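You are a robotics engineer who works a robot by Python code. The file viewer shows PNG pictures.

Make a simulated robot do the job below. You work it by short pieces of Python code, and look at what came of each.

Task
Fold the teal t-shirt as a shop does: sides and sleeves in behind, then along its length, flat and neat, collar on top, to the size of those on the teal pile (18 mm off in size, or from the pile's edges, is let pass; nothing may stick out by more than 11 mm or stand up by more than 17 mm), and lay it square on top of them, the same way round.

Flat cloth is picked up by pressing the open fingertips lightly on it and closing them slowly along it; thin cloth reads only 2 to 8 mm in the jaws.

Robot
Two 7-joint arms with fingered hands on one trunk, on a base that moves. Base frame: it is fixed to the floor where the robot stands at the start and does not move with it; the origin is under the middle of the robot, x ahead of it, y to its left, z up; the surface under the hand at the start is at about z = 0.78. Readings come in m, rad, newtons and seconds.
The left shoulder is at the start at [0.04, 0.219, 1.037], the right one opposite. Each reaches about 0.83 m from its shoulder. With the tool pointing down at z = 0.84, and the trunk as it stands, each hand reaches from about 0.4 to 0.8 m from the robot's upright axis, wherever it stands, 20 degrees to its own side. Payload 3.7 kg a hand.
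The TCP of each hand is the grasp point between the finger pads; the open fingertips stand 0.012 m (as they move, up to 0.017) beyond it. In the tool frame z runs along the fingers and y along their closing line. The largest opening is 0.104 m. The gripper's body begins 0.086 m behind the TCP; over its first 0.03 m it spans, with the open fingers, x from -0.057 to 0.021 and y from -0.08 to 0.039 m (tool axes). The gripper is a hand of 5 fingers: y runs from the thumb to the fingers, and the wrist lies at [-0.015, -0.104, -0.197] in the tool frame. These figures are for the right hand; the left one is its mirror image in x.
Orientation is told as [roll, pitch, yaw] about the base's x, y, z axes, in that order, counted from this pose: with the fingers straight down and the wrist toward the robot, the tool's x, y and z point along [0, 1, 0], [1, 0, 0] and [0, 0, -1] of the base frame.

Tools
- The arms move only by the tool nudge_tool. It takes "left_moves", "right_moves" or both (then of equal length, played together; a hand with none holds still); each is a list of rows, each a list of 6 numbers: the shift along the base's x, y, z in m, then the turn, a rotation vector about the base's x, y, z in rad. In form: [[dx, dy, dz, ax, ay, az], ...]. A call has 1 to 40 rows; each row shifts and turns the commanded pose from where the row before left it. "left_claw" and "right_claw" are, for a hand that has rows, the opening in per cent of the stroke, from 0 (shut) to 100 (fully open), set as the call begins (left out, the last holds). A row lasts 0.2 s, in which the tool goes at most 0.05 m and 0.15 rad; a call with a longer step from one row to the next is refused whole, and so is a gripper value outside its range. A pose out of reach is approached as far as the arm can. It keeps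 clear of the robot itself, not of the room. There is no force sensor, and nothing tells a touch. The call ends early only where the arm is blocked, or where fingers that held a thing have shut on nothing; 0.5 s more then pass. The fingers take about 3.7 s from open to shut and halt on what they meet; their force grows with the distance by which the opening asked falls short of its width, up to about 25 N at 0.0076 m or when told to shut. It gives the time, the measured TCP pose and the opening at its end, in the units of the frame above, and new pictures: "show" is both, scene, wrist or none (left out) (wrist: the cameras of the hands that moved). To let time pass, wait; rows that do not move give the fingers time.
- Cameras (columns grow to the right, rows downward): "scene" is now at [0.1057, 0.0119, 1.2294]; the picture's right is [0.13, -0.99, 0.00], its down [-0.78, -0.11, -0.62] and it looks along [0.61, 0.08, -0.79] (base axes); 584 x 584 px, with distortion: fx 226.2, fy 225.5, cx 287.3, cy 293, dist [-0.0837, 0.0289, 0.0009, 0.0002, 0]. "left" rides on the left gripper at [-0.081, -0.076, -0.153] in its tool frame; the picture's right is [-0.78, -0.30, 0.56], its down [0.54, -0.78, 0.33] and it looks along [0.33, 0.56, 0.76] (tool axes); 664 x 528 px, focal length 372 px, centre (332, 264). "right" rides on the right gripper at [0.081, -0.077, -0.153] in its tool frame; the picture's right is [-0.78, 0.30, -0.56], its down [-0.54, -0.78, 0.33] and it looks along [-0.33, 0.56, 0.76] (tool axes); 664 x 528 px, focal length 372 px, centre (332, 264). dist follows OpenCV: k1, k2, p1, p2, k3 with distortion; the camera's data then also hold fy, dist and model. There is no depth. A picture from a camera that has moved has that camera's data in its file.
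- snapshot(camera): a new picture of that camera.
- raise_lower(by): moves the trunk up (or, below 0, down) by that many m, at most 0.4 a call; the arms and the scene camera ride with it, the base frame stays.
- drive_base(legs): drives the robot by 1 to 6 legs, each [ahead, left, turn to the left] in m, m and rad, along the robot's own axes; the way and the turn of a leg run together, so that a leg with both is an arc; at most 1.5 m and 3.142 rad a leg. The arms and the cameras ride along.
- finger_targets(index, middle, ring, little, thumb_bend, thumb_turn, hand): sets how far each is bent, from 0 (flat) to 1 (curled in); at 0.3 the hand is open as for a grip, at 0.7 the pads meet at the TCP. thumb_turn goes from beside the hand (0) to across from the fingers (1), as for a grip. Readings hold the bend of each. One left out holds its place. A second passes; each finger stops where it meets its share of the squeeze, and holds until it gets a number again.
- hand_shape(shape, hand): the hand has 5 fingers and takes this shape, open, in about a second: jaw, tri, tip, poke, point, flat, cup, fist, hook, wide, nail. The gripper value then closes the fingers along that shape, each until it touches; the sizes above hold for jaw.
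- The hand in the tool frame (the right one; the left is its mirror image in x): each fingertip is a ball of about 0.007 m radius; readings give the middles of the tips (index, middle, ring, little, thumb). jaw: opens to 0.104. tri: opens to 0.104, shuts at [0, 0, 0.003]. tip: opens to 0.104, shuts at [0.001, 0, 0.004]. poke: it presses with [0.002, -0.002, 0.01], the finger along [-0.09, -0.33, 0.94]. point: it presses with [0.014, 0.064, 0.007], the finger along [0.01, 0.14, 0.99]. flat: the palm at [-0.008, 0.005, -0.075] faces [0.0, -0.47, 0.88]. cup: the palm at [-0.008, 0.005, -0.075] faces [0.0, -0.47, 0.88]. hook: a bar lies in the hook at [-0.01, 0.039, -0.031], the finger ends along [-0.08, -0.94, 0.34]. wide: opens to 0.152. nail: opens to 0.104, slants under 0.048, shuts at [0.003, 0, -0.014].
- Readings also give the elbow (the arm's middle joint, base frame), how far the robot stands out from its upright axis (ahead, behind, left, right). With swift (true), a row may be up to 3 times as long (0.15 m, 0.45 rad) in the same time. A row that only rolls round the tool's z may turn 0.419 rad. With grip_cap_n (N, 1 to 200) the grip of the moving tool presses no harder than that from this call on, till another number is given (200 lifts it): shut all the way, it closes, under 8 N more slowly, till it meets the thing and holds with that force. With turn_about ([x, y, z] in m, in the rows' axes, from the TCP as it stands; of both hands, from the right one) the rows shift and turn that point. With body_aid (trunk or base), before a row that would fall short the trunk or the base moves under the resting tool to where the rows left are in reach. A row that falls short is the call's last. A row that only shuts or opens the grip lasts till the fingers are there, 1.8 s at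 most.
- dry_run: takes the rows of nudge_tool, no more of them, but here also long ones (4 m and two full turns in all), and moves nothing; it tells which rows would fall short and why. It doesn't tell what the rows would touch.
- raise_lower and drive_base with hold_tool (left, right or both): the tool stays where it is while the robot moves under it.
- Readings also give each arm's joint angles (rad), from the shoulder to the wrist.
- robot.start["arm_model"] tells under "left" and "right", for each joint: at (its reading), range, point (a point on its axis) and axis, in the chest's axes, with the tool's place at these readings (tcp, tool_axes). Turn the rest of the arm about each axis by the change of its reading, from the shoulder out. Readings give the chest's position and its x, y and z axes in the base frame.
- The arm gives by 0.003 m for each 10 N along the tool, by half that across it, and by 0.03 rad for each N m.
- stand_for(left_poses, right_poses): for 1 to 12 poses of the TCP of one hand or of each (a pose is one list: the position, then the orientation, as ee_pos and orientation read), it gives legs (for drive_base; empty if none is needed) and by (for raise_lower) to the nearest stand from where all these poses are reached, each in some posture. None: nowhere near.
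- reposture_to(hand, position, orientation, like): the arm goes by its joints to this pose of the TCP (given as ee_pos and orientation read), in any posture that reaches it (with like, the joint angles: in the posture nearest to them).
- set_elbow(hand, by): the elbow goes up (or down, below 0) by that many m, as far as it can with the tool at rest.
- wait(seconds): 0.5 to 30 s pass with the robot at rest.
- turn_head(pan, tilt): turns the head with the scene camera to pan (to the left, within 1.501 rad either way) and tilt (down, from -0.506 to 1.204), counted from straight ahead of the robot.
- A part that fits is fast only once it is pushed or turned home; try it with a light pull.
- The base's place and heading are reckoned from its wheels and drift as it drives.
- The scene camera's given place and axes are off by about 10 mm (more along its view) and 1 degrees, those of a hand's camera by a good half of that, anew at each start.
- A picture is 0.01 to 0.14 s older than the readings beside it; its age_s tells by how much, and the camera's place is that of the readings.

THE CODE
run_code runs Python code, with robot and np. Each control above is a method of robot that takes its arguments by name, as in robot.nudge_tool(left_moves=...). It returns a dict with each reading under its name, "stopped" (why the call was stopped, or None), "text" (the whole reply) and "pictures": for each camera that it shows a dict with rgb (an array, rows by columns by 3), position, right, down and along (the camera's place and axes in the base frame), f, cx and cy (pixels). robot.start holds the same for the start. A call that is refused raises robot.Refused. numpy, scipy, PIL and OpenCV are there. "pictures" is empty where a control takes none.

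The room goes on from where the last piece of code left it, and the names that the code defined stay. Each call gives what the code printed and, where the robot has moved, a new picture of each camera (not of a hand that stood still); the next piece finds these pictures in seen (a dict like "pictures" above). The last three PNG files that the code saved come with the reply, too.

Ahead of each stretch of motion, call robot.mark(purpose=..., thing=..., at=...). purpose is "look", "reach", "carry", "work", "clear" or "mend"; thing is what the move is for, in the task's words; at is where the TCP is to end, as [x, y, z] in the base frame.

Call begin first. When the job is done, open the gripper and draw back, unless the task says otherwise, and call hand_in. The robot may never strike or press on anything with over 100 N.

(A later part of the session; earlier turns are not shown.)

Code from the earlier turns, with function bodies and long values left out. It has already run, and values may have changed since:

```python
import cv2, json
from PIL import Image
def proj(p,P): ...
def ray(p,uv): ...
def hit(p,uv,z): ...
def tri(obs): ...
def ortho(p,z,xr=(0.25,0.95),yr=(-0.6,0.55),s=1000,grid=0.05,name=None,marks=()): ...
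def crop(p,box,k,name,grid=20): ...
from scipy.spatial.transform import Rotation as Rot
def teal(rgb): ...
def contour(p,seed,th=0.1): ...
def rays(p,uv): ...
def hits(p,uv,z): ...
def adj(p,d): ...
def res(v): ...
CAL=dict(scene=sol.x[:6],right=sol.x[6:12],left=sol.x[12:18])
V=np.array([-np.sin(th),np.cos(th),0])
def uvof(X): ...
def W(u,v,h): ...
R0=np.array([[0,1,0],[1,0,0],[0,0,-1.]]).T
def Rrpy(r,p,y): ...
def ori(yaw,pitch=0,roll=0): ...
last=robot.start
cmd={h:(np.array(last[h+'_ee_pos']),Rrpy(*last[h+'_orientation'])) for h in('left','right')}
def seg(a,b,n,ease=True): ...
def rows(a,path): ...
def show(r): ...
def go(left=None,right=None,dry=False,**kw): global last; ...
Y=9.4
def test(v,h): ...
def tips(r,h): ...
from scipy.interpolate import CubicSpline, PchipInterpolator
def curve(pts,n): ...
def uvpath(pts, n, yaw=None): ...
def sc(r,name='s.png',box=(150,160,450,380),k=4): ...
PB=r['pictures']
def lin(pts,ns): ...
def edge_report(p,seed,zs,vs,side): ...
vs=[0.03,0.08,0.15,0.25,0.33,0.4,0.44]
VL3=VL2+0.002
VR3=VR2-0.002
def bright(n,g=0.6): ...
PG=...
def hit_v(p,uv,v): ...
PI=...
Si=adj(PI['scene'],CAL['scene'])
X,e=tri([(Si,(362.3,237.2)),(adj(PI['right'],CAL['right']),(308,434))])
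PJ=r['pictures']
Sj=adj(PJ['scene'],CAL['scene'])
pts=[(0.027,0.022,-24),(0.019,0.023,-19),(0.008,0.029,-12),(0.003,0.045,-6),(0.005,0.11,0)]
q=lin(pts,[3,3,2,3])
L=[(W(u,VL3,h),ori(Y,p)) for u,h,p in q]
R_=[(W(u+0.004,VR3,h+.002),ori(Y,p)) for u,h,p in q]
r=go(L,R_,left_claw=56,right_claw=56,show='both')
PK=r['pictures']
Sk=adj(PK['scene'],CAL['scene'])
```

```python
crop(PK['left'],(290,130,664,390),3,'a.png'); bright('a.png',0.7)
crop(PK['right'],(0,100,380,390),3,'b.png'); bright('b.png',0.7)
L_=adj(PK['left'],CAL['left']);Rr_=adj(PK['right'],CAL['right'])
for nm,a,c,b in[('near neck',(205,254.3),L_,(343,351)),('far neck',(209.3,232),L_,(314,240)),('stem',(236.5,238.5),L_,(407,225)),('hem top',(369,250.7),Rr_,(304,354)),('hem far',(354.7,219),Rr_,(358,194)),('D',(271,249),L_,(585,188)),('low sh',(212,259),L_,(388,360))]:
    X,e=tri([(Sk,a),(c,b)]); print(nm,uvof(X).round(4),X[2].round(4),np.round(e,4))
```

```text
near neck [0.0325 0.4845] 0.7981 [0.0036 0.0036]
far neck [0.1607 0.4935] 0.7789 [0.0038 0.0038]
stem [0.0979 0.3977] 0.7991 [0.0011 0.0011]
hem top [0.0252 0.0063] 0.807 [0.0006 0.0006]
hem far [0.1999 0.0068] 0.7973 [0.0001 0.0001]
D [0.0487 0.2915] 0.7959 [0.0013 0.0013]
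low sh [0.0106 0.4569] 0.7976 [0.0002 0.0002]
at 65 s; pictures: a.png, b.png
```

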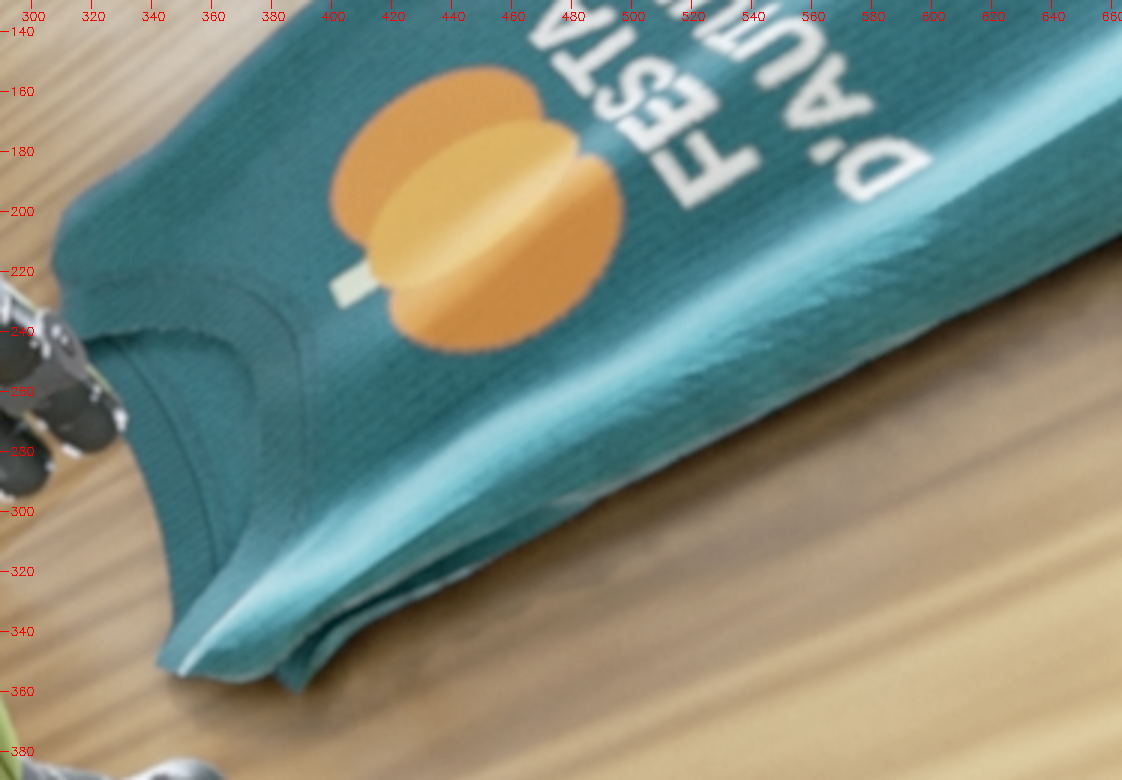

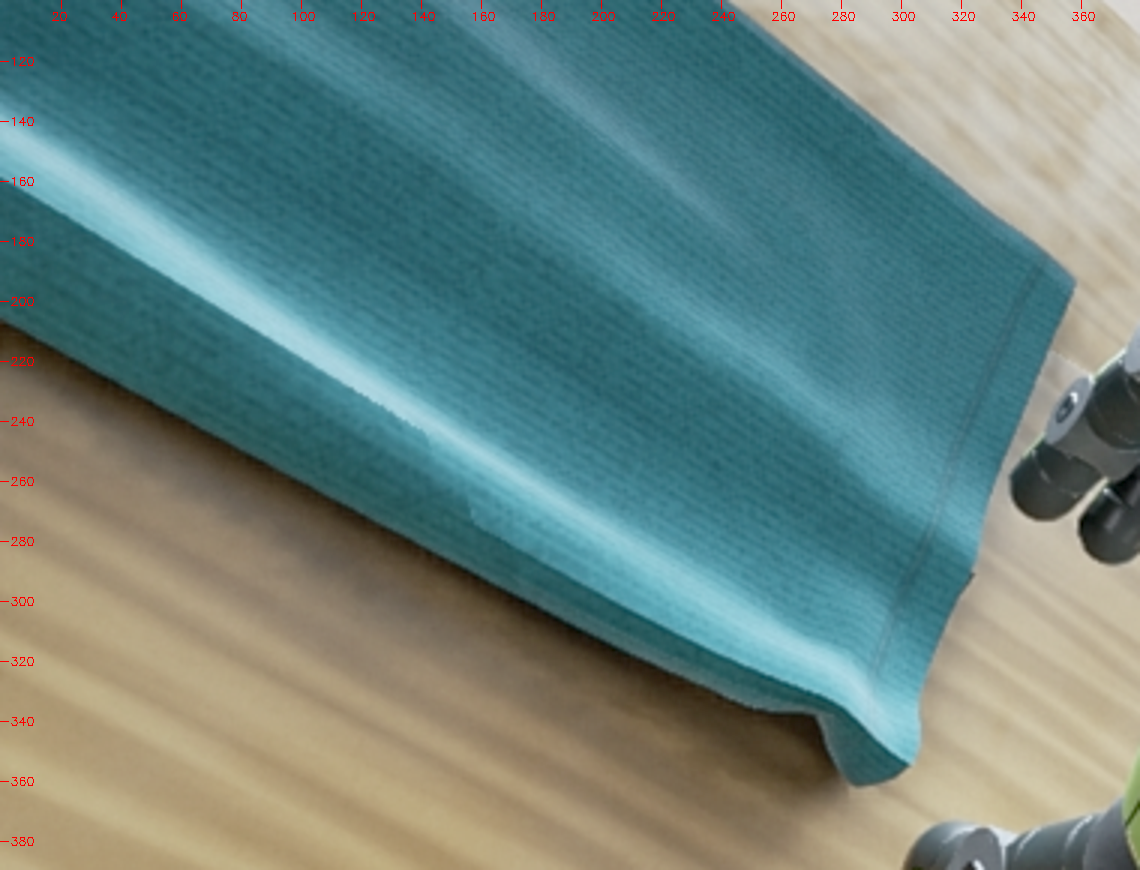

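```python
def hori(hand,yaw,lean=0,pitch=0):
    # yaw about z, then pitch about the fold line, then lean outward about the closing line
    s=1 if hand=='right' else -1
    return Rot.from_euler('z',yaw,degrees=True)*Rot.from_euler('y',pitch,degrees=True)*Rot.from_euler('x',s*lean,degrees=True)
def toolpt(pose,p): return pose[0]+pose[1].as_matrix()@R0@np.array(p)
def rel(pose,b):
    Rb=Rot.from_euler('z',b[2],degrees=True)
    return (Rb.inv().apply(pose[0]-np.array([b[0],b[1],0])),Rb.inv()*pose[1])
def pick(lL,lR,psi=0,h=0.014,uL=0.176,uR=0.042,v=0.243):
    return (W(uL,v,h),hori('left',Y-90-psi,lL)),(W(uR,v,h),hori('right',Y-90+psi,lR))
a,b=pick(14,14)
print('wrists',toolpt(a,[0.015,-0.104,-0.197]),toolpt(b,[-0.015,-0.104,-0.197]),'cams',toolpt(a,[-0.081,-0.076,-0.153]),toolpt(b,[0.081,-0.077,-0.153]))
def trial(a,b,base,n=1):
    A=rel(a,base);B=rel(b,base)
    up=lambda p,d:(p[0]+np.array(d),p[1])
    r=robot.dry_run(left_moves=rows(cmd['left'],[up(A,[0,0.06,0.08]),A]),right_moves=rows(cmd['right'],[up(B,[0,-0.06,0.08]),B]))
    return ' | '.join(l[:330] for l in r['text'].split('\n') if 'fingertips' not in l)
for base in[(0.12,0.03,-25),(0.08,0.0,-25),(0.05,0.03,-25)]:
    print(base,trial(*pick(14,20),base))
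rp=lambda p:list(p[0])+list(p[1].as_euler('xyz'))
a,b=pick(14,20)
print(robot.stand_for(left_poses=[rp(a)],right_poses=[rp(b)])['text'])
```

```text
wrists [0.77634025 0.20274692 0.98151943] [0.52138426 0.16053922 0.98151943] cams [0.67851414 0.15817081 0.96205092] [0.6281933  0.15085386 0.96205092]
(0.12, 0.03, -25) right hand would fall short: row 2 (row 2: joint 2, 6 at its end (1 is at the shoulder); short by 0.097 m and 0.0 rad; no clear posture reaches the last pose from here; it does with the base 0.0 m ahead and 0.1 to the left; it does with the tool turned by [0.401, 0.279, 0.175] rad about the base axes; with body_aid the robot loo
(0.08, 0.0, -25) right hand would fall short: row 1, 2 (row 1: joint 2 at its end (1 is at the shoulder); short by 0.038 m and 0.105 rad; no clear posture reaches the last pose from here; it does with the base 0.0 m ahead and 0.2 to the left; it does with the tool turned by [0.489, -0.105, 0.122] rad about the base axes; with body_aid the robot 
(0.05, 0.03, -25) left hand would fall short: row 1 (row 1: the arm is stretched; short by 0.007 m and 0.052 rad; another posture of the arm reaches the last pose; with body_aid the robot looks for a place from which the rows are in reach) | right hand would fall short: row 1, 2 (row 1: joint 2 at its end (1 is at the shoulder); short by 0.025 m and 0.087 rad; no clear posture reaches the last pose from here; it does with the base 0.0 m ahead and 0.1 to the left; it does with the tool turned by [0.489, -0.105, 0.122] rad about the base axes; with body_aid the robot 
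legs: [[0.3, 0.0, 0.0]]
by: 0.1
at 65 s; pictures: scene
```

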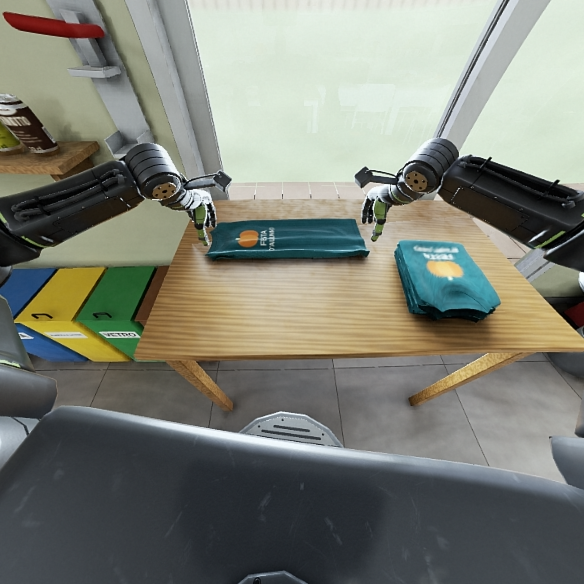

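```python
AM=robot.start['arm_model']
def rod(a,t):
    K=np.array([[0,-a[2],a[1]],[a[2],0,-a[0]],[-a[1],a[0],0]]); return np.eye(3)+np.sin(t)*K+(1-np.cos(t))*K@K
MM={h:dict(at=np.array(m['at']),pt=np.array(m['point']),ax=np.array(m['axis'])/np.linalg.norm(m['axis'],axis=1)[:,None],tcp=np.array(m['tcp']),R=Rot.from_matrix(np.array(m['tool_axes']).T).as_matrix(),rg=np.array(m['range'])) for h,m in AM.items()}
def fk(h,q):
    m=MM[h]; R=np.eye(3); t=np.zeros(3); P=[];A=[]
    for i in range(7):
        p=R@m['pt'][i]+t; a=R@m['ax'][i]; P.append(p);A.append(a)
        Ri=rod(a,q[i]-m['at'][i]); R=Ri@R; t=Ri@(t-p)+p
    return R@m['tcp']+t,R@m['R'],np.array(P),np.array(A)
def ik(h,pos,R,q0,mar=0.06,it=60):
    m=MM[h]; lo=m['rg'][:,0]+mar; hi=m['rg'][:,1]-mar; lo=lo.copy(); lo[3]=0.35; q=np.clip(np.array(q0,float),lo,hi)
    for k in range(it):
        p,Rc,P,A=fk(h,q); e=np.r_[pos-p,0.25*Rot.from_matrix(R@Rc.T).as_rotvec()]
        if np.linalg.norm(e)<5e-4: break
        J=np.r_[np.cross(A,p-P).T,0.25*A.T]
        free=np.ones(7,bool)
        for _ in range(3):
            Jf=J*free; dq=Jf.T@np.linalg.solve(Jf@Jf.T+4e-4*np.eye(6),e)
            bad=((q<=lo+1e-6)&(dq<0))|((q>=hi-1e-6)&(dq>0))
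            if not bad.any(): break
            free&=~bad
        dq*=min(1,0.3/np.abs(dq).max()); q=np.clip(q+dq,lo,hi)
    return q,np.linalg.norm(e),P
def solve(h,pose,base,dz=0,q0=None):
    p,R=rel(pose,base); return ik(h,p-np.array([0.002,0,1.0365+dz]),R.as_matrix()@R0,last[h+'_joint angles'] if q0 is None else q0)
print(fk('right',last['right_joint angles'])[0]+last['chest position'],last['right_ee_pos'])
import itertools,time
t0=time.time()
a,b=pick(10,20)
for dz in(0,0.08,0.16):
  for hd in(0,-15,-30,-45):
    print('dz',dz,'hd',hd)
    for bx in(0.12,0.08,0.04,0.0):
        print('   x',bx,['%3d/%3d'%(solve('left',a,(bx,by,hd),dz)[1]*1000,solve('right',b,(bx,by,hd),dz)[1]*1000) for by in(0.24,0.16,0.08,0.0)])
print(time.time()-t0)
```

```text
[ 0.60081877 -0.15006769  0.89662988] [0.6015, -0.15, 0.8933]
dz 0 hd 0
   x 0.12 [' 37/  0', ' 17/ 11', '  3/ 16', '  0/  7']
   x 0.08 [' 65/  0', ' 45/  0', ' 33/  0', ' 27/  0']
   x 0.04 [' 93/  0', ' 74/  0', ' 62/  0', ' 57/  0']
   x 0.0 ['122/  0', '104/  0', ' 92/  0', ' 87/  9']
dz 0 hd -15
   x 0.12 ['  0/  0', '  0/  0', '  0/  0', '  0/ 39']
   x 0.08 [' 21/  0', '  2/  0', '  0/  0', '  0/ 57']
   x 0.04 [' 49/  0', ' 31/  0', ' 20/  9', ' 16/ 66']
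   x 0.0 [' 77/  0', ' 60/  0', ' 49/ 26', ' 46/ 82']
dz 0 hd -30
   x 0.12 ['  0/  0', '  0/  0', '  0/ 46', '  0/108']
   x 0.08 ['  0/  0', '  0/  9', '  0/ 74', '  0/125']
   x 0.04 ['  7/  0', '  0/ 35', '  0/ 96', '  0/141']
   x 0.0 [' 35/ 13', ' 19/ 61', ' 11/114', ' 10/168']
dz 0 hd -45
   x 0.12 ['  0/  9', '  0/ 71', '  0/138', '  0/178']
   x 0.08 ['  0/ 47', '  0/ 95', '  0/161', '  0/232']
   x 0.04 ['  0/ 72', '  0/127', '  0/190', '  0/254']
   x 0.0 ['  0/104', '  0/157', '  0/217', '  0/282']
dz 0.08 hd 0
   x 0.12 [' 46/  0', ' 25/  3', ' 12/  8', '  7/  0']
   x 0.08 [' 74/  0', ' 54/  0', ' 41/  0', ' 36/  0']
   x 0.04 ['102/  0', ' 83/  0', ' 71/  0', ' 65/  1']
   x 0.0 ['131/  0', '112/  0', '100/  0', ' 95/ 17']
dz 0.08 hd -15
   x 0.12 ['  3/  0', '  0/  0', '  0/  0', '  0/ 47']
   x 0.08 [' 30/  0', ' 11/  0', '  0/  0', '  0/ 61']
   x 0.04 [' 58/  0', ' 39/  0', ' 28/ 14', ' 24/ 70']
   x 0.0 [' 86/  0', ' 68/  0', ' 58/ 34', ' 54/ 86']
dz 0.08 hd -30
   x 0.12 ['  0/  0', '  0/  0', '  0/ 56', '  0/121']
   x 0.08 ['  0/  0', '  0/ 12', '  0/ 79', '  0/141']
   x 0.04 [' 16/  0', '  0/ 39', '  0/100', '  0/164']
   x 0.0 [' 44/ 20', ' 28/ 64', ' 20/122', ' 19/185']
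dz 0.08 hd -45
   x 0.12 ['  0/ 10', '  0/ 71', '  0/133', '  0/171']
   x 0.08 ['  0/ 50', '  0/ 99', '  0/135', '  0/218']
   x 0.04 ['  0/ 82', '  0/131', '  0/172', '  0/232']
   x 0.0 ['  7/110', '  0/149', '  0/181', '  0/255']
dz 0.16 hd 0
   x 0.12 [' 62/  0', ' 42/  0', ' 29/  0', ' 23/  0']
   x 0.08 [' 90/  0', ' 70/  0', ' 57/  0', ' 52/  0']
   x 0.04 ['118/  0', ' 99/  0', ' 86/  0', ' 81/ 14']
   x 0.0 ['147/  0', '128/  0', '115/  0', '110/ 31']
dz 0.16 hd -15
   x 0.12 [' 20/  0', '  0/  0', '  0/  0', '  0/ 52']
   x 0.08 [' 47/  0', ' 28/  0', ' 16/  7', ' 12/ 69']
   x 0.04 [' 74/  0', ' 56/  0', ' 44/ 25', ' 41/ 85']
   x 0.0 ['102/  0', ' 84/  7', ' 73/ 49', ' 69/101']
dz 0.16 hd -30
   x 0.12 ['  0/  0', '  0/  0', '  0/ 61', '  0/123']
   x 0.08 ['  5/  0', '  0/ 20', '  0/ 83', '  0/147']
   x 0.04 [' 32/  8', ' 16/ 53', '  7/102', '  7/169']
   x 0.0 [' 60/ 34', ' 44/ 78', ' 36/127', ' 35/166']
dz 0.16 hd -45
   x 0.12 ['  0/ 16', '  0/ 72', '  0/121', '  0/185']
   x 0.08 ['  0/ 60', '  0/107', '  0/163', '  0/184']
   x 0.04 ['  0/ 91', '  0/124', '  0/181', '  0/215']
   x 0.0 [' 23/120', ' 11/149', '  7/183', ' 10/233']
2.7225537300109863
at 65 s; pictures: none, as the robot has not moved
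```

```python
def best(h,pose,base,dz=0):
    q0=np.array(last[h+'_joint angles']); out=None
    for dq in([0]*7,[0.4,0,-0.4,0,0,0,0],[0.6,-0.3,0.2,0,0.5,0,0],[-0.3,0,0.4,0,0,0,0]):
        q,e,P=solve(h,pose,base,dz,q0+np.array(dq))
        if out is None or e<out[1]-1e-3: out=(q,e,P)
    return out
for base in[(0.11,0,0),(0.10,0.0,-6),(0.09,0.03,-8),(0.08,0.03,-10),(0.06,0.04,-10),(0.05,0.0,0)]:
  for dz in (0,0.08):
    print(base,dz,'L',[(l,int(best('left',pick(l,0)[0],base,dz)[1]*1000)) for l in(-10,0,5,10,15)],'R',[(l,int(best('right',pick(0,l)[1],base,dz)[1]*1000)) for l in(10,15,20,30,40)])
```

```text
(0.11, 0, 0) 0 L [(-10, 0), (0, 0), (5, 0), (10, 5), (15, 17)] R [(10, 0), (15, 0), (20, 1), (30, 26), (40, 47)]
(0.11, 0, 0) 0.08 L [(-10, 0), (0, 0), (5, 1), (10, 14), (15, 26)] R [(10, 0), (15, 0), (20, 0), (30, 12), (40, 0)]
(0.1, 0.0, -6) 0 L [(-10, 0), (0, 0), (5, 0), (10, 0), (15, 8)] R [(10, 15), (15, 10), (20, 4), (30, 2), (40, 22)]
(0.1, 0.0, -6) 0.08 L [(-10, 0), (0, 0), (5, 0), (10, 5), (15, 17)] R [(10, 19), (15, 13), (20, 7), (30, 0), (40, 0)]
(0.09, 0.03, -8) 0 L [(-10, 0), (0, 0), (5, 0), (10, 0), (15, 11)] R [(10, 7), (15, 0), (20, 0), (30, 0), (40, 14)]
(0.09, 0.03, -8) 0.08 L [(-10, 0), (0, 0), (5, 0), (10, 7), (15, 20)] R [(10, 11), (15, 4), (20, 0), (30, 0), (40, 0)]
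(0.08, 0.03, -10) 0 L [(-10, 0), (0, 0), (5, 0), (10, 0), (15, 13)] R [(10, 19), (15, 12), (20, 5), (30, 0), (40, 1)]
(0.08, 0.03, -10) 0.08 L [(-10, 0), (0, 0), (5, 0), (10, 9), (15, 22)] R [(10, 23), (15, 16), (20, 9), (30, 0), (40, 0)]
(0.06, 0.04, -10) 0 L [(-10, 0), (0, 0), (5, 3), (10, 16), (15, 28)] R [(10, 19), (15, 12), (20, 5), (30, 0), (40, 0)]
(0.06, 0.04, -10) 0.08 L [(-10, 0), (0, 0), (5, 12), (10, 24), (15, 37)] R [(10, 24), (15, 17), (20, 10), (30, 0), (40, 0)]
(0.05, 0.0, 0) 0 L [(-10, 0), (0, 25), (5, 37), (10, 50), (15, 62)] R [(10, 5), (15, 0), (20, 0), (30, 0), (40, 3)]
(0.05, 0.0, 0) 0.08 L [(-10, 8), (0, 33), (5, 45), (10, 58), (15, 70)] R [(10, 11), (15, 4), (20, 0), (30, 0), (40, 0)]
at 65 s; pictures: none, as the robot has not moved
```

```python
def side(sep,lL,lR,psi=0):
    A=(np.array([0.55,sep/2,0.9]),hori('left',-psi,lL));B=(np.array([0.55,-sep/2,0.9]),hori('right',psi,lR))
    r=robot.dry_run(left_moves=rows(cmd['left'],[A]),right_moves=rows(cmd['right'],[B]))
    g=np.linalg.norm(toolpt(A,[-0.081,-0.076,-0.153])-toolpt(B,[0.081,-0.077,-0.153]))
    print(sep,lL,lR,psi,'cam gap',g.round(3),' | '.join(l[:200] for l in r['text'].split('\n') if 'fingertips' not in l))
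for a_ in[(0.135,0,0),(0.135,8,8),(0.135,10,15),(0.135,10,20),(0.135,15,20),(0.135,20,25)]: side(*a_)
for base in[(0.11,0.01,-2),(0.115,0.02,-3)]:
    for l in[(10,15,0),(8,18,4)]: print(base,l,trial(*pick(*l),base))
```

```text
0.135 0 0 0 cam gap 0.027 every row is in reach
0.135 8 8 0 cam gap 0.017 every row is in reach
0.135 10 15 0 cam gap 0.043 every row is in reach
0.135 10 20 0 cam gap 0.058 every row is in reach
0.135 15 20 0 cam gap 0.073 every row is in reach
0.135 20 25 0 cam gap 0.102 every row is in reach
(0.11, 0.01, -2) (10, 15, 0) every row is in reach
(0.11, 0.01, -2) (8, 18, 4) every row is in reach
(0.115, 0.02, -3) (10, 15, 0) every row is in reach
(0.115, 0.02, -3) (8, 18, 4) every row is in reach
at 65 s; pictures: scene
```

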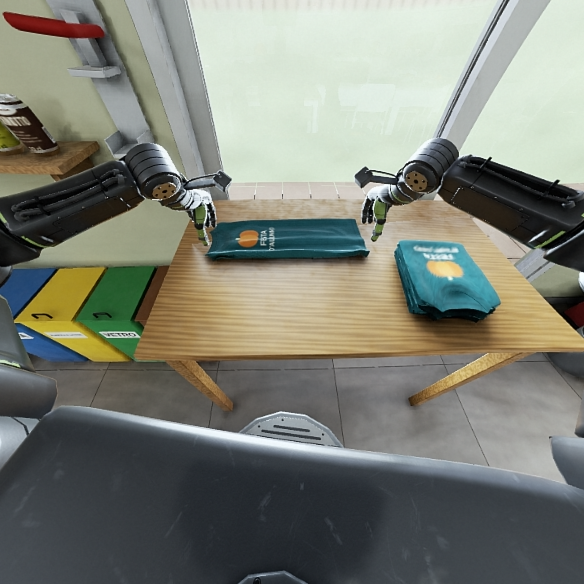

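```python
ims=[]
for PP in(PB,PG,PK):
    s_=adj(PP['scene'],CAL['scene']); row=[]
    for h in('left','right'):
        c=PP[h]['position']; uv=proj(s_,c); x0,y0=int(uv[0])-35,max(0,int(uv[1])-35)
        im=np.array(Image.fromarray(s_['rgb'][y0:y0+70,x0:x0+70]).resize((420,420),Image.BICUBIC))
        for k in range(-3,4):
            q=proj(s_,c+V*0.01*k); cv2.circle(im,(int((q[0]-x0+.5)*6),int((q[1]-y0+.5)*6)),3,(255,0,0) if k else (255,255,0),-1)
        row.append(im)
    ims.append(np.vstack(row))
Image.fromarray(np.hstack(ims)).save('a.png')
```

```text
at 65 s; pictures: a.png
```

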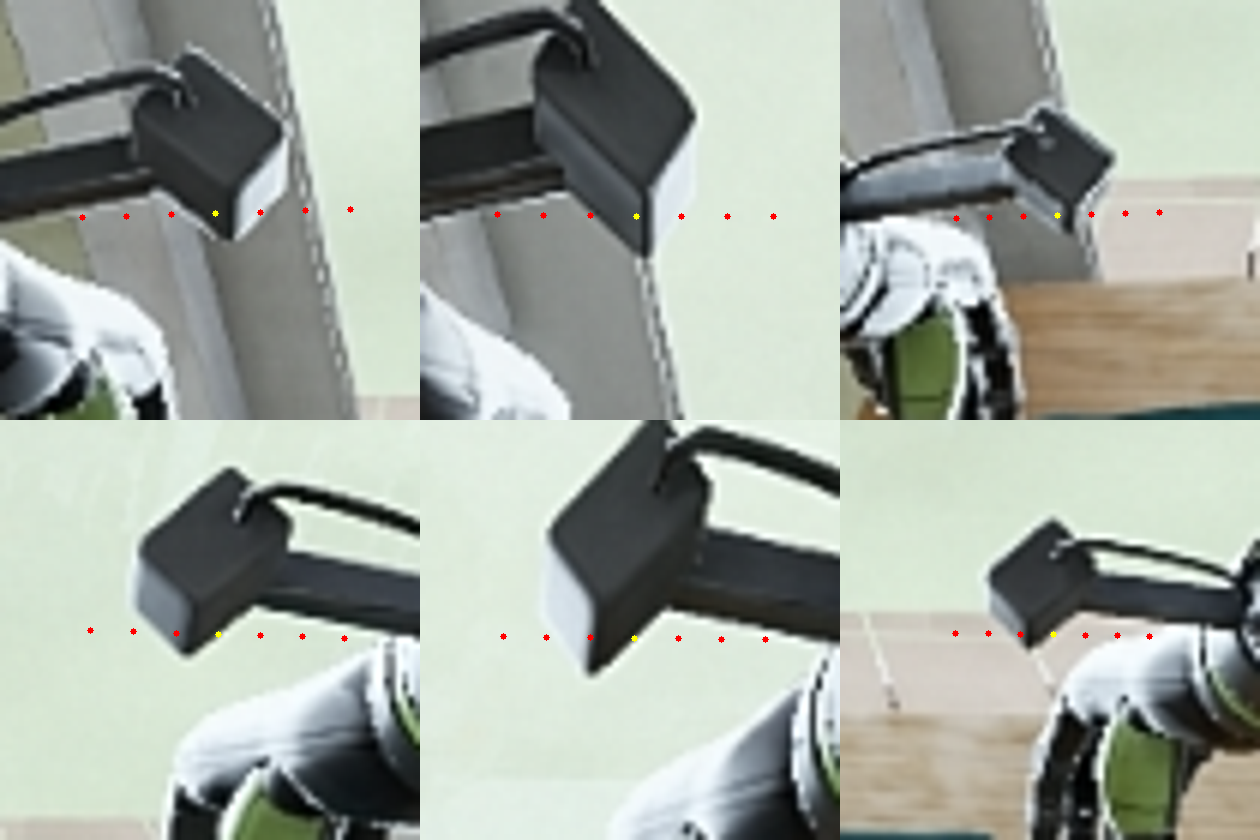

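```python
def resync(r,r0):
    # the commanded poses ride with the base and trunk
    b0=r0['robot x, y, heading'];b1=r['robot x, y, heading']; Rz=Rot.from_euler('z',b1[2]-b0[2])
    dz=r['chest position'][2]-r0['chest position'][2]
    for h in cmd:
        p=Rz.apply(cmd[h][0]-np.array([b0[0],b0[1],0]))+np.array([b1[0],b1[1],dz]); cmd[h]=(p,Rz*cmd[h][1])
robot.mark(purpose='reach',thing='teal t-shirt',at=list(W(0.042,0.243,0.014)))
r0=last; r=robot.drive_base(legs=[[0.112,0.008,-0.035]]); resync(r,r0); last=r; show(r); print(r['text'])
```

```text
t 67.0 stopped None
left [0.6479 0.2495 0.8905] err mm [-2.4  4.7  1. ] rot [0.    0.    0.002] gap 0.0576 bend [0.48, 0.48, 0.48, 0.48, 0.49, 1.0]
right [ 0.7058 -0.1649  0.8933] err mm [-1.6  5.4  1.8] rot [0.    0.    0.004] gap 0.0584 bend [0.48, 0.47, 0.47, 0.48, 0.47, 1.0]
time_s: 67.0
left_ee_pos: [0.6479, 0.2495, 0.8905]
left_orientation: [0.0, 0.0, 0.129]
left_finger_gap: 0.0576
left_shape: jaw
left_bend: [0.48, 0.48, 0.48, 0.48, 0.49, 1.0]
left_fingertips: [[-0.0059, 0.036, 0.0035], [0.0113, 0.0356, 0.0037], [0.0263, 0.0372, -0.0004], [0.0424, 0.0391, -0.012], [-0.0003, -0.0373, 0.0037]]
left_joint angles: [1.597, 1.004, -1.431, 1.908, 1.07, -1.403, 1.079]
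left_elbow: [0.355, 0.473, 1.0449]
right_ee_pos: [0.7058, -0.1649, 0.8933]
right_orientation: [0.0, 0.0, 0.131]
right_finger_gap: 0.0584
right_shape: jaw
right_bend: [0.48, 0.47, 0.47, 0.48, 0.47, 1.0]
right_fingertips: [[0.0059, 0.0361, 0.0041], [-0.0109, 0.0359, 0.0035], [-0.0271, 0.0364, -0.0003], [-0.0426, 0.0389, -0.0121], [0.0003, -0.037, 0.0034]]
right_joint angles: [1.669, 0.661, -1.539, 1.557, 1.196, -1.19, 0.805]
right_elbow: [0.398, -0.403, 1.0631]
trunk travel left (down, up): [-0.274, 0.197]
robot x, y, heading: [0.1108, 0.0041, -0.034]
stands out: [0.67, 0.41, 0.54, 0.46]
chest position: [0.1131, 0.0059, 1.0362]
chest axes: [[0.9994, -0.035, -0.002], [0.035, 0.9994, -0.0005], [0.002, 0.0004, 1.0]]
head pan, tilt: [0.134, 0.902]
at 67 s; pictures: scene, right, left
```

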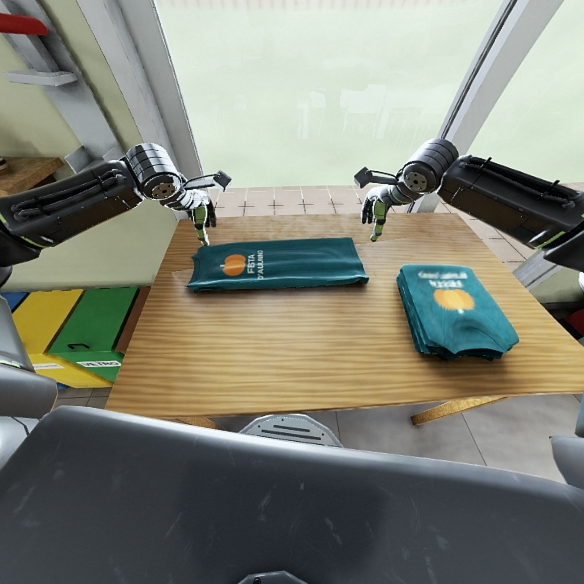

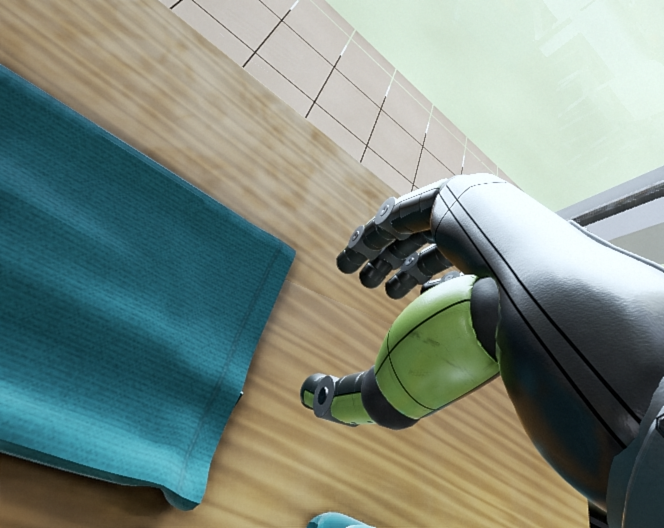

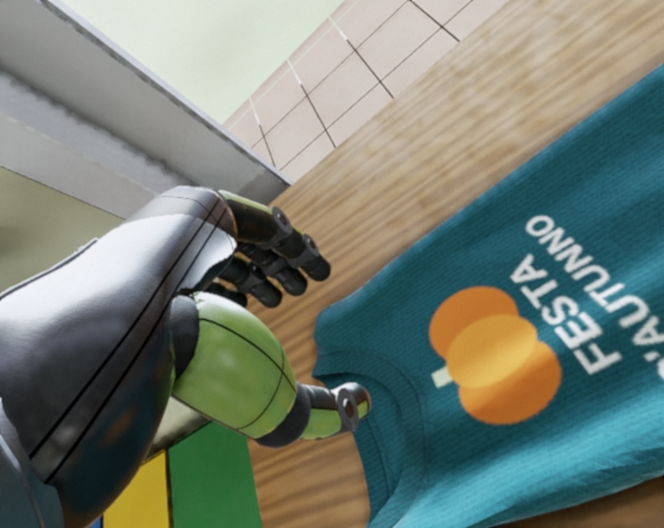

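```python
OFF=np.array([-0.0013,-0.0006,0.001])
def reset_cmd(r):
    for h in cmd: cmd[h]=(np.array(r[h+'_ee_pos'])-OFF,Rrpy(*r[h+'_orientation']))
reset_cmd(last)
PL=dict(seen)
Sl=adj(PL['scene'],CAL['scene'])
print('scene far');edge_report(Sl,(300,265),[0.797],vs,1);print('near');edge_report(Sl,(300,265),[0.787],vs,-1)
for h,sd in(('right',(100,300)),('left',(600,200))):
    print(h);edge_report(adj(PL[h],CAL[h]),sd,[0.797],vs,1);edge_report(adj(PL[h],CAL[h]),sd,[0.795],vs,-1)
print('stem',uvof(hit(adj(PL['left'],CAL['left']),(441,377),0.798)),'hem far',uvof(hit(adj(PL['right'],CAL['right']),(295,251),0.797)),'hem top',uvof(hit(adj(PL['right'],CAL['right']),(203,505),0.807)))
print(tri([(adj(PL['left'],CAL['left']),(441,377)),(L_,(407,225))]),tri([(adj(PL['right'],CAL['right']),(295,251)),(Rr_,(358,194))]))
ortho(Sl,0.793,xr=(0.35,0.85),yr=(-0.55,0.4),s=1300,name='a.png')
def segd(a,b,c,d):
    t=np.linspace(0,1,15)[:,None]; A=a+(b-a)*t; B=c+(d-c)*t
    return np.linalg.norm(A[:,None]-B[None],axis=2).min()
def caps(h,pose,elbow=None):
    s=1 if h=='right' else -1; T=lambda p:toolpt(pose,[s*p[0],p[1],p[2]])
    C=[(T([0.083,-0.082,-0.162]),T([0.083,-0.082,-0.162]),0.021),(T([0.07,-0.082,-0.16]),T([-0.015,-0.075,-0.155]),0.012),
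       (T([-0.015,-0.104,-0.197]),T([-0.015,-0.07,-0.15]),0.045),(T([-0.017,-0.05,-0.13]),T([-0.017,0.02,-0.08]),0.04),(T([0,0.03,-0.06]),T([0,0,0]),0.018)]
    if elbow is not None: C.append((T([-0.015,-0.104,-0.197]),elbow,0.05))
    return C
def clearance(A,B,eA=None,eB=None):
    return min(segd(a,b,c,d)-r1-r2 for a,b,r1 in caps('left',A,eA) for c,d,r2 in caps('right',B,eB))
def base_now(r=None):
    r=r or last; c=r['chest position']; ax=r['chest axes'][0] if False else None
    return (c[0]-0.002,c[1],np.degrees(r['robot x, y, heading'][2])),c[2]-1.0365
def check(L,R_,base=None,dz=None,qs=None,verbose=True):
    if base is None: base,dz=base_now()
    q=dict(qs or {h:np.array(last[h+'_joint angles']) for h in cmd}); Rb=Rot.from_euler('z',base[2],degrees=True); out=[]
    for A,B in zip(L,R_):
        el={};er={}
        for h,p in(('left',A),('right',B)):
            q[h],er[h],P=solve(h,p,base,dz,q[h]); el[h]=Rb.apply(P[3])+np.array([base[0],base[1],1.0365+dz])
        out.append((int(er['left']*1000),int(er['right']*1000),int(clearance(A,B,el['left'],el['right'])*1000)))
    if verbose: print(out)
    return out,q
```

```text
scene far
  z 0.797 [0.2032, 0.2029, 0.2013, 0.1994, 0.1972, 0.1928, 0.1904]
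near
  z 0.787 [0.0286, 0.0218, 0.0187, 0.0188, 0.023, 0.0232, 0.0228]
right
  z 0.797 [0.2044, 0.2041, 0.2044, None, None, None, None]
  z 0.795 [0.024, 0.0205, 0.2055, None, None, None, None]
left
  z 0.797 [None, None, None, 0.1991, 0.196, 0.1922, 0.1899]
  z 0.795 [None, None, None, 0.1999, 0.0157, 0.0186, 0.1901]
stem [0.09908144 0.3957985 ] hem far [0.20278805 0.00549718] hem top [0.02432847 0.00150711]
(array([0.63198945, 0.23069416, 0.7943077 ]), [0.0014082807443596467, 0.001408280744359503]) (array([ 0.80169627, -0.14095498,  0.7906477 ]), [0.00026790959484929096, 0.0002679095948492226])
at 67 s; pictures: a.png
```

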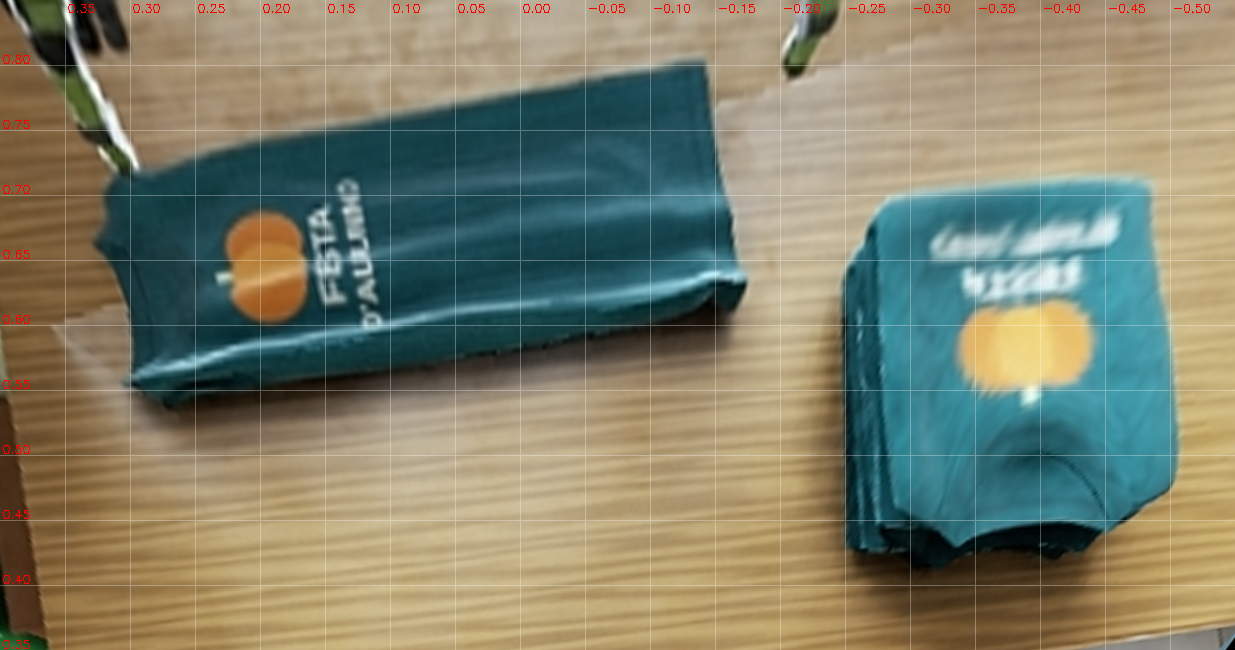

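```python
YS=10.5
OL=hori('left',YS-90-2,10,-1.5); OR=hori('right',YS-90+3,15,-2.5)
uL,vL,uR,vR=0.178,0.2405,0.041,0.238
def spline_pose(keys,n,ease=True):
    # keys: list of (t,pose)
    T=np.array([k[0] for k in keys],float); Pp=np.array([k[1][0] for k in keys]); R0_=keys[0][1][1]
    Rv=np.array([(k[1][1]*R0_.inv()).as_rotvec() for k in keys])
    f=PchipInterpolator(T,np.c_[Pp,Rv]); t=np.arange(1,n+1)/n
    if ease: t=0.5*t+0.5*(3*t*t-2*t**3)
    return [(x[:3],Rot.from_rotvec(x[3:])*R0_) for x in f(T[0]+t*(T[-1]-T[0]))]
L=spline_pose([(0,cmd['left']),(0.55,(W(0.185,0.32,0.09),hori('left',-55,8))),(0.85,(W(0.18,0.25,0.065),OL)),(1,(W(uL,vL,0.05),OL))],16)
R_=spline_pose([(0,cmd['right']),(0.55,(W(0.03,0.14,0.095),hori('right',-42,10))),(0.85,(W(0.032,0.225,0.066),hori('right',-70,15,-2))),(1,(W(uR,vR,0.05),OR))],16)
o,q=check(L,R_); print(q)
d=go(L,R_,dry=True)
dd=robot.dry_run(left_moves=rows(cmd['left'],L+[(W(uL,vL,0.012),OL),(W(uL,vL,0.12),OL)]),right_moves=rows(cmd['right'],R_+[(W(uR,vR,0.012),OR),(W(uR,vR,0.12),OR)])); print(dd['text'][:400])
print(np.abs(np.array(rows(cmd['left'],L))).max(0),np.abs(np.array(rows(cmd['right'],R_))).max(0))
```

```text
[(0, 0, 203), (0, 0, 194), (0, 0, 184), (0, 0, 173), (0, 0, 161), (0, 0, 149), (0, 0, 135), (0, 0, 119), (0, 0, 101), (0, 0, 79), (0, 0, 57), (0, 0, 40), (0, 0, 13), (0, 0, -2), (0, 0, -12), (0, 0, -17)]
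{'left': array([ 1.4880058 ,  0.16130068, -1.25594427,  0.35      ,  1.94557453,
       -1.50417865, -1.17434265]), 'right': array([ 1.6669746 , -0.25671017, -1.77702588,  1.22885329,  1.26153867,
       -1.94713   ,  2.79542675])}
every row is in reach
left fingertips at the last pose, as now bent (base frame): [[0.732, 0.051, 0.829], [0.749, 0.053, 0.826], [0.765, 0.055, 0.827], [0.782, 0.055, 0.836], [0.727, 0.124, 0.827]]
right fingertips at the last pose, as now bent (base frame): [[0.614, 0.029, 0.83], [0.598, 0.025, 0.825], [0.582, 0.02, 0.825], [0.565, 0.014, 0.834], [0.591, 0.099, 0.826]]
every row is in reach
left fingertips at the last pose, as now bent (base frame): [[0.732, 0.051, 0.899], [0.749, 0.053, 0.896], [0.765, 0.055, 0.897], [0.782, 0.055, 0.906], [0.727, 0.124, 0.897]]
right fingertips at the last pose, as now bent (base frame): [[0.614, 0.029, 0.9], [0.598, 0.025, 0.895], [0.582, 0.02, 0.895], [0.565, 0.014, 0.904], [0.591, 0.099, 0.896]]
[0.01158367 0.02045753 0.0065032  0.01764756 0.0075639  0.15441967] [0.01464403 0.02405453 0.00773236 0.02215922 0.02889379 0.13674857]
at 67 s; pictures: scene
```

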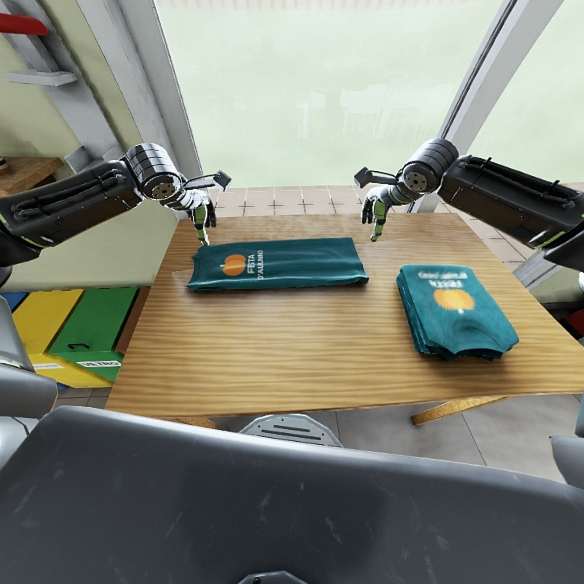

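```python
def detail(A,B,qs=None):
    base,dz=base_now(); Rb=Rot.from_euler('z',base[2],degrees=True); el={};q={};er={}
    for h,p in(('left',A),('right',B)):
        q[h],er[h],P=solve(h,p,base,dz,(qs or {}).get(h)); el[h]=Rb.apply(P[3])+np.array([base[0],base[1],1.0365+dz])
    nm=['cam','brk','wrist','palm','fing','fore']
    D=sorted((int(1000*(segd(a,b,c,d)-r1-r2)),nm[i],nm[j]) for i,(a,b,r1) in enumerate(caps('left',A,el['left'])) for j,(c,d,r2) in enumerate(caps('right',B,el['right'])))
    return D[:3],{h:int(er[h]*1000) for h in er},el['left'].round(2),el['right'].round(2),q['left'].round(2),q['right'].round(2)
for lL,lR,pL,pR in[(10,15,2,3),(5,18,2,6),(3,20,3,6),(0,25,2,3),(0,20,5,8),(0,30,0,0),(-5,35,0,0)]:
    print((lL,lR,pL,pR),detail((W(uL,vL,0.014),hori('left',YS-90-pL,lL)),(W(uR,vR,0.014),hori('right',YS-90+pR,lR))))
```

```text
(10, 15, 2, 3) ([(-10, 'fore', 'fore'), (-5, 'fore', 'wrist'), (1, 'fore', 'cam')], {'left': 2, 'right': 0}, array([0.47, 0.24, 1.  ]), array([ 0.45, -0.13,  1.03]), array([ 1.44,  0.16, -1.32,  0.35,  1.98, -1.45, -1.2 ]), array([ 1.54, -0.23, -1.73,  1.24,  1.14, -1.94,  2.81]))
(5, 18, 2, 6) ([(10, 'cam', 'cam'), (16, 'fore', 'cam'), (25, 'fore', 'fore')], {'left': 0, 'right': 0}, array([0.47, 0.28, 1.  ]), array([ 0.45, -0.15,  1.02]), array([ 1.42,  0.28, -1.34,  0.61,  1.95, -1.33, -1.11]), array([ 1.52, -0.19, -1.72,  1.33,  1.06, -1.94,  2.82]))
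(3, 20, 3, 6) ([(13, 'cam', 'cam'), (21, 'fore', 'cam'), (32, 'cam', 'brk')], {'left': 0, 'right': 0}, array([0.47, 0.29, 0.99]), array([ 0.45, -0.15,  1.02]), array([ 1.42,  0.3 , -1.34,  0.68,  1.94, -1.3 , -1.11]), array([ 1.52, -0.18, -1.73,  1.36,  1.04, -1.93,  2.86]))
(0, 25, 2, 3) ([(16, 'cam', 'cam'), (31, 'fore', 'cam'), (33, 'cam', 'brk')], {'left': 0, 'right': 3}, array([0.46, 0.31, 0.99]), array([ 0.45, -0.15,  1.01]), array([ 1.41,  0.36, -1.36,  0.8 ,  1.91, -1.23, -1.06]), array([ 1.5 , -0.19, -1.73,  1.37,  0.99, -1.95,  2.94]))
(0, 20, 5, 8) ([(12, 'cam', 'cam'), (24, 'fore', 'cam'), (30, 'cam', 'brk')], {'left': 0, 'right': 0}, array([0.46, 0.3 , 0.99]), array([ 0.45, -0.15,  1.01]), array([ 1.42,  0.33, -1.35,  0.75,  1.93, -1.27, -1.13]), array([ 1.51, -0.17, -1.71,  1.38,  1.  , -1.94,  2.82]))
(0, 30, 0, 0) ([(24, 'cam', 'cam'), (38, 'fore', 'cam'), (41, 'cam', 'brk')], {'left': 0, 'right': 21}, array([0.46, 0.31, 0.99]), array([ 0.45, -0.14,  1.  ]), array([ 1.41,  0.38, -1.36,  0.84,  1.9 , -1.2 , -1.01]), array([ 1.47, -0.2 , -1.71,  1.33,  0.91, -1.95,  2.94]))
(-5, 35, 0, 0) ([(28, 'cam', 'cam'), (43, 'cam', 'brk'), (47, 'fore', 'cam')], {'left': 0, 'right': 32}, array([0.45, 0.33, 0.99]), array([ 0.45, -0.15,  0.99]), array([ 1.41,  0.44, -1.39,  0.99,  1.85, -1.1 , -0.96]), array([ 1.41, -0.17, -1.68,  1.37,  0.77, -1.95,  2.94]))
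at 67 s; pictures: none, as the robot has not moved
```

```python
OL=hori('left',YS-90-3,4,-1); OR=hori('right',YS-90+6,19,-3)
r=robot.hand_shape(shape='tri',hand='right'); print(r['right_fingertips'],r['right_bend'])
L=spline_pose([(0,cmd['left']),(0.6,(W(0.185,0.32,0.09),hori('left',-52,4))),(1,(W(0.18,0.262,0.06),OL))],17)
R_=spline_pose([(0,cmd['right']),(0.6,(W(0.03,0.12,0.095),hori('right',-40,12))),(1,(W(0.03,0.205,0.062),hori('right',-70,19,-3)))],17)
o,q=check(L,R_)
d=robot.dry_run(left_moves=rows(cmd['left'],L),right_moves=rows(cmd['right'],R_)); print(d['text'][:100])
if 'every row' in d['text'] and min(x[2] for x in o)>15:
    r=go(L,R_,left_claw=58,right_claw=58,show='both'); PM=r['pictures']
    print(r['left_elbow'],r['right_elbow'],r['left_joint angles'],r['right_joint angles'],r['right_fingertips'])
    print('clear',clearance(cmd['left'],cmd['right'],np.array(r['left_elbow']),np.array(r['right_elbow'])))
```

```text
[[0.0085, 0.0577, 0.0032], [-0.0089, 0.0585, 0.004], [-0.0257, -0.008, -0.0534], [-0.0363, -0.0088, -0.0572], [0.0002, -0.0589, 0.002]] [0.31, 0.31, 0.94, 0.93, 0.3, 0.97]
[(0, 0, 203), (0, 0, 194), (0, 0, 185), (0, 0, 176), (0, 0, 166), (0, 0, 157), (0, 0, 148), (0, 0, 139), (0, 0, 129), (0, 0, 117), (0, 0, 105), (0, 0, 93), (0, 0, 81), (0, 0, 70), (0, 0, 61), (0, 0, 53), (0, 0, 46)]
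every row is in reach
left fingertips at the last pose, as now bent (base frame): [[0.73, 0.072, 0.8
t 71.8 stopped None
left [0.7317 0.1086 0.8407] err mm [-1.1 -0.8  0.7] rot [-0.004  0.004 -0.001] gap 0.0592 bend [0.47, 0.47, 0.47, 0.47, 0.48, 1.0]
right [0.5928 0.0286 0.843 ] err mm [-1.3 -0.   1. ] rot [-0.005 -0.002 -0.001] gap 0.06 bend [0.47, 0.47, 0.95, 0.96, 0.47, 1.0]
[0.465, 0.305, 1.0109] [0.4581, -0.1811, 1.061] [1.461, 0.354, -1.248, 0.716, 1.902, -1.412, -1.072] [1.653, -0.079, -1.712, 1.545, 1.124, -1.991, 2.824] [[0.0082, 0.0372, 0.0035], [-0.0087, 0.0376, 0.004], [-0.0251, -0.0068, -0.0555], [-0.0363, -0.0078, -0.0603], [-0.0004, -0.0381, 0.0028]]
clear 0.04699228335836639
at 72 s; pictures: scene, right, left
```

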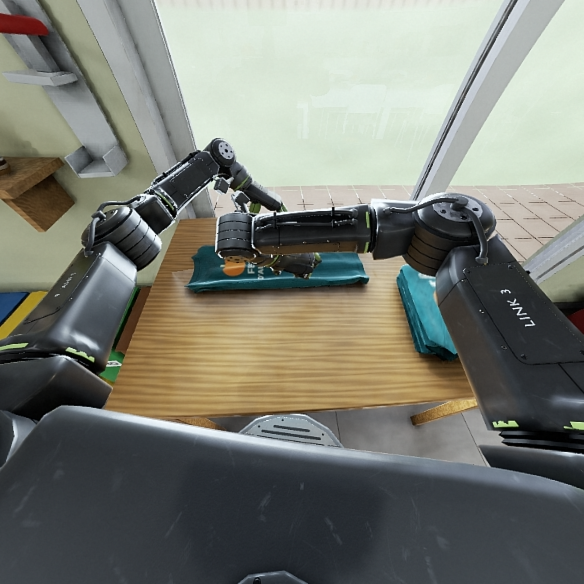

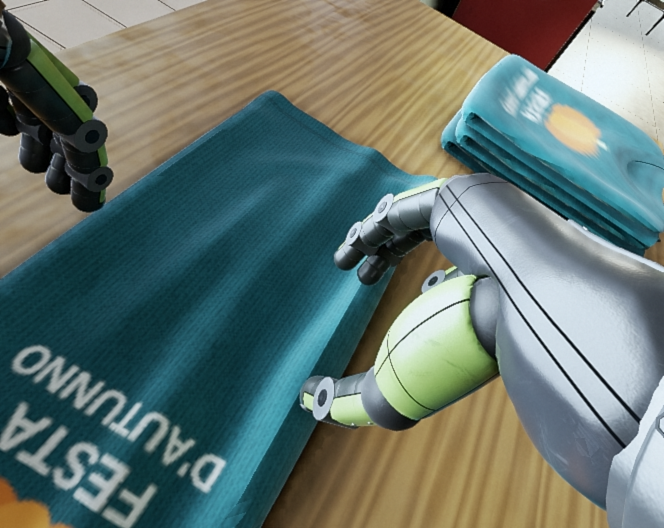

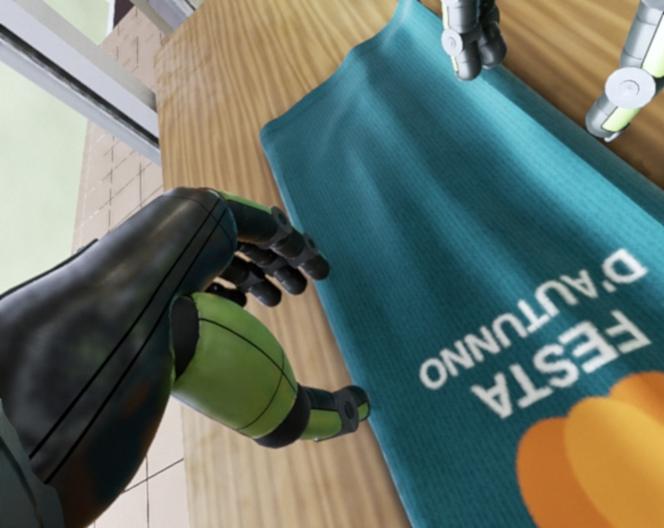

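```python
def ptips(pose,h): return np.array([toolpt(pose,p) for p in last[h+'_fingertips']])
A=(W(uL,vL,0.014),OL);B=(W(uR,vR,0.014),OR)
mk=list(ptips(A,'left')[[0,1,2,4]])+list(ptips(B,'right')[[0,1,4]])
print(np.round(mk,4))
ortho(adj(PM['left'],CAL['left']),0.797,xr=(0.53,0.83),yr=(-0.17,0.23),s=2500,name='a.png',marks=mk)
ortho(adj(PM['right'],CAL['right']),0.797,xr=(0.53,0.83),yr=(-0.17,0.23),s=2500,name='b.png',marks=mk)
L=spline_pose([(0,cmd['left']),(0.6,(W(uL,vL+0.002,0.042),OL)),(1,(W(uL,vL,0.02),OL))],6)
R_=spline_pose([(0,cmd['right']),(0.6,(W(uR,vR-0.003,0.046),OR)),(1,(W(uR,vR,0.022),OR))],6)
o,q=check(L,R_); d=go(L+[A],R_+[B],dry=True)
print(detail(A,B,{h:np.array(last[h+'_joint angles']) for h in cmd}))
```

```text
[[0.733  0.0508 0.7913]
 [0.75   0.0521 0.7896]
 [0.7652 0.0544 0.7932]
 [0.7289 0.1253 0.79  ]
 [0.6187 0.0299 0.7953]
 [0.6037 0.0247 0.7894]
 [0.5893 0.0995 0.7892]]
[(0, 0, 34), (0, 0, 22), (0, 0, 14), (0, 0, 13), (0, 0, 13), (0, 0, 13)]
every row is in reach
left fingertips at the last pose, as now bent (base frame): [[0.732, 0.049, 0.792], [0.749, 0.052, 0.791], [0.765, 0.054, 0.794], [0.781, 0.053, 0.805], [0.728, 0.125, 0.791]]
right fingertips at the last pose, as now bent (base frame): [[0.617, 0.03, 0.795], [0.602, 0.025, 0.79], [0.556, 0.06, 0.838], [0.544, 0.057, 0.84], [0.589, 0.099, 0.79]]
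([(13, 'cam', 'cam'), (13, 'fore', 'cam'), (23, 'fore', 'fore')], {'left': 0, 'right': 0}, array([0.47, 0.29, 0.99]), array([ 0.45, -0.13,  1.03]), array([ 1.39,  0.29, -1.26,  0.65,  1.89, -1.34, -1.12]), array([ 1.56, -0.22, -1.79,  1.32,  1.09, -1.93,  2.85]))
at 72 s; pictures: scene, a.png, b.png
```

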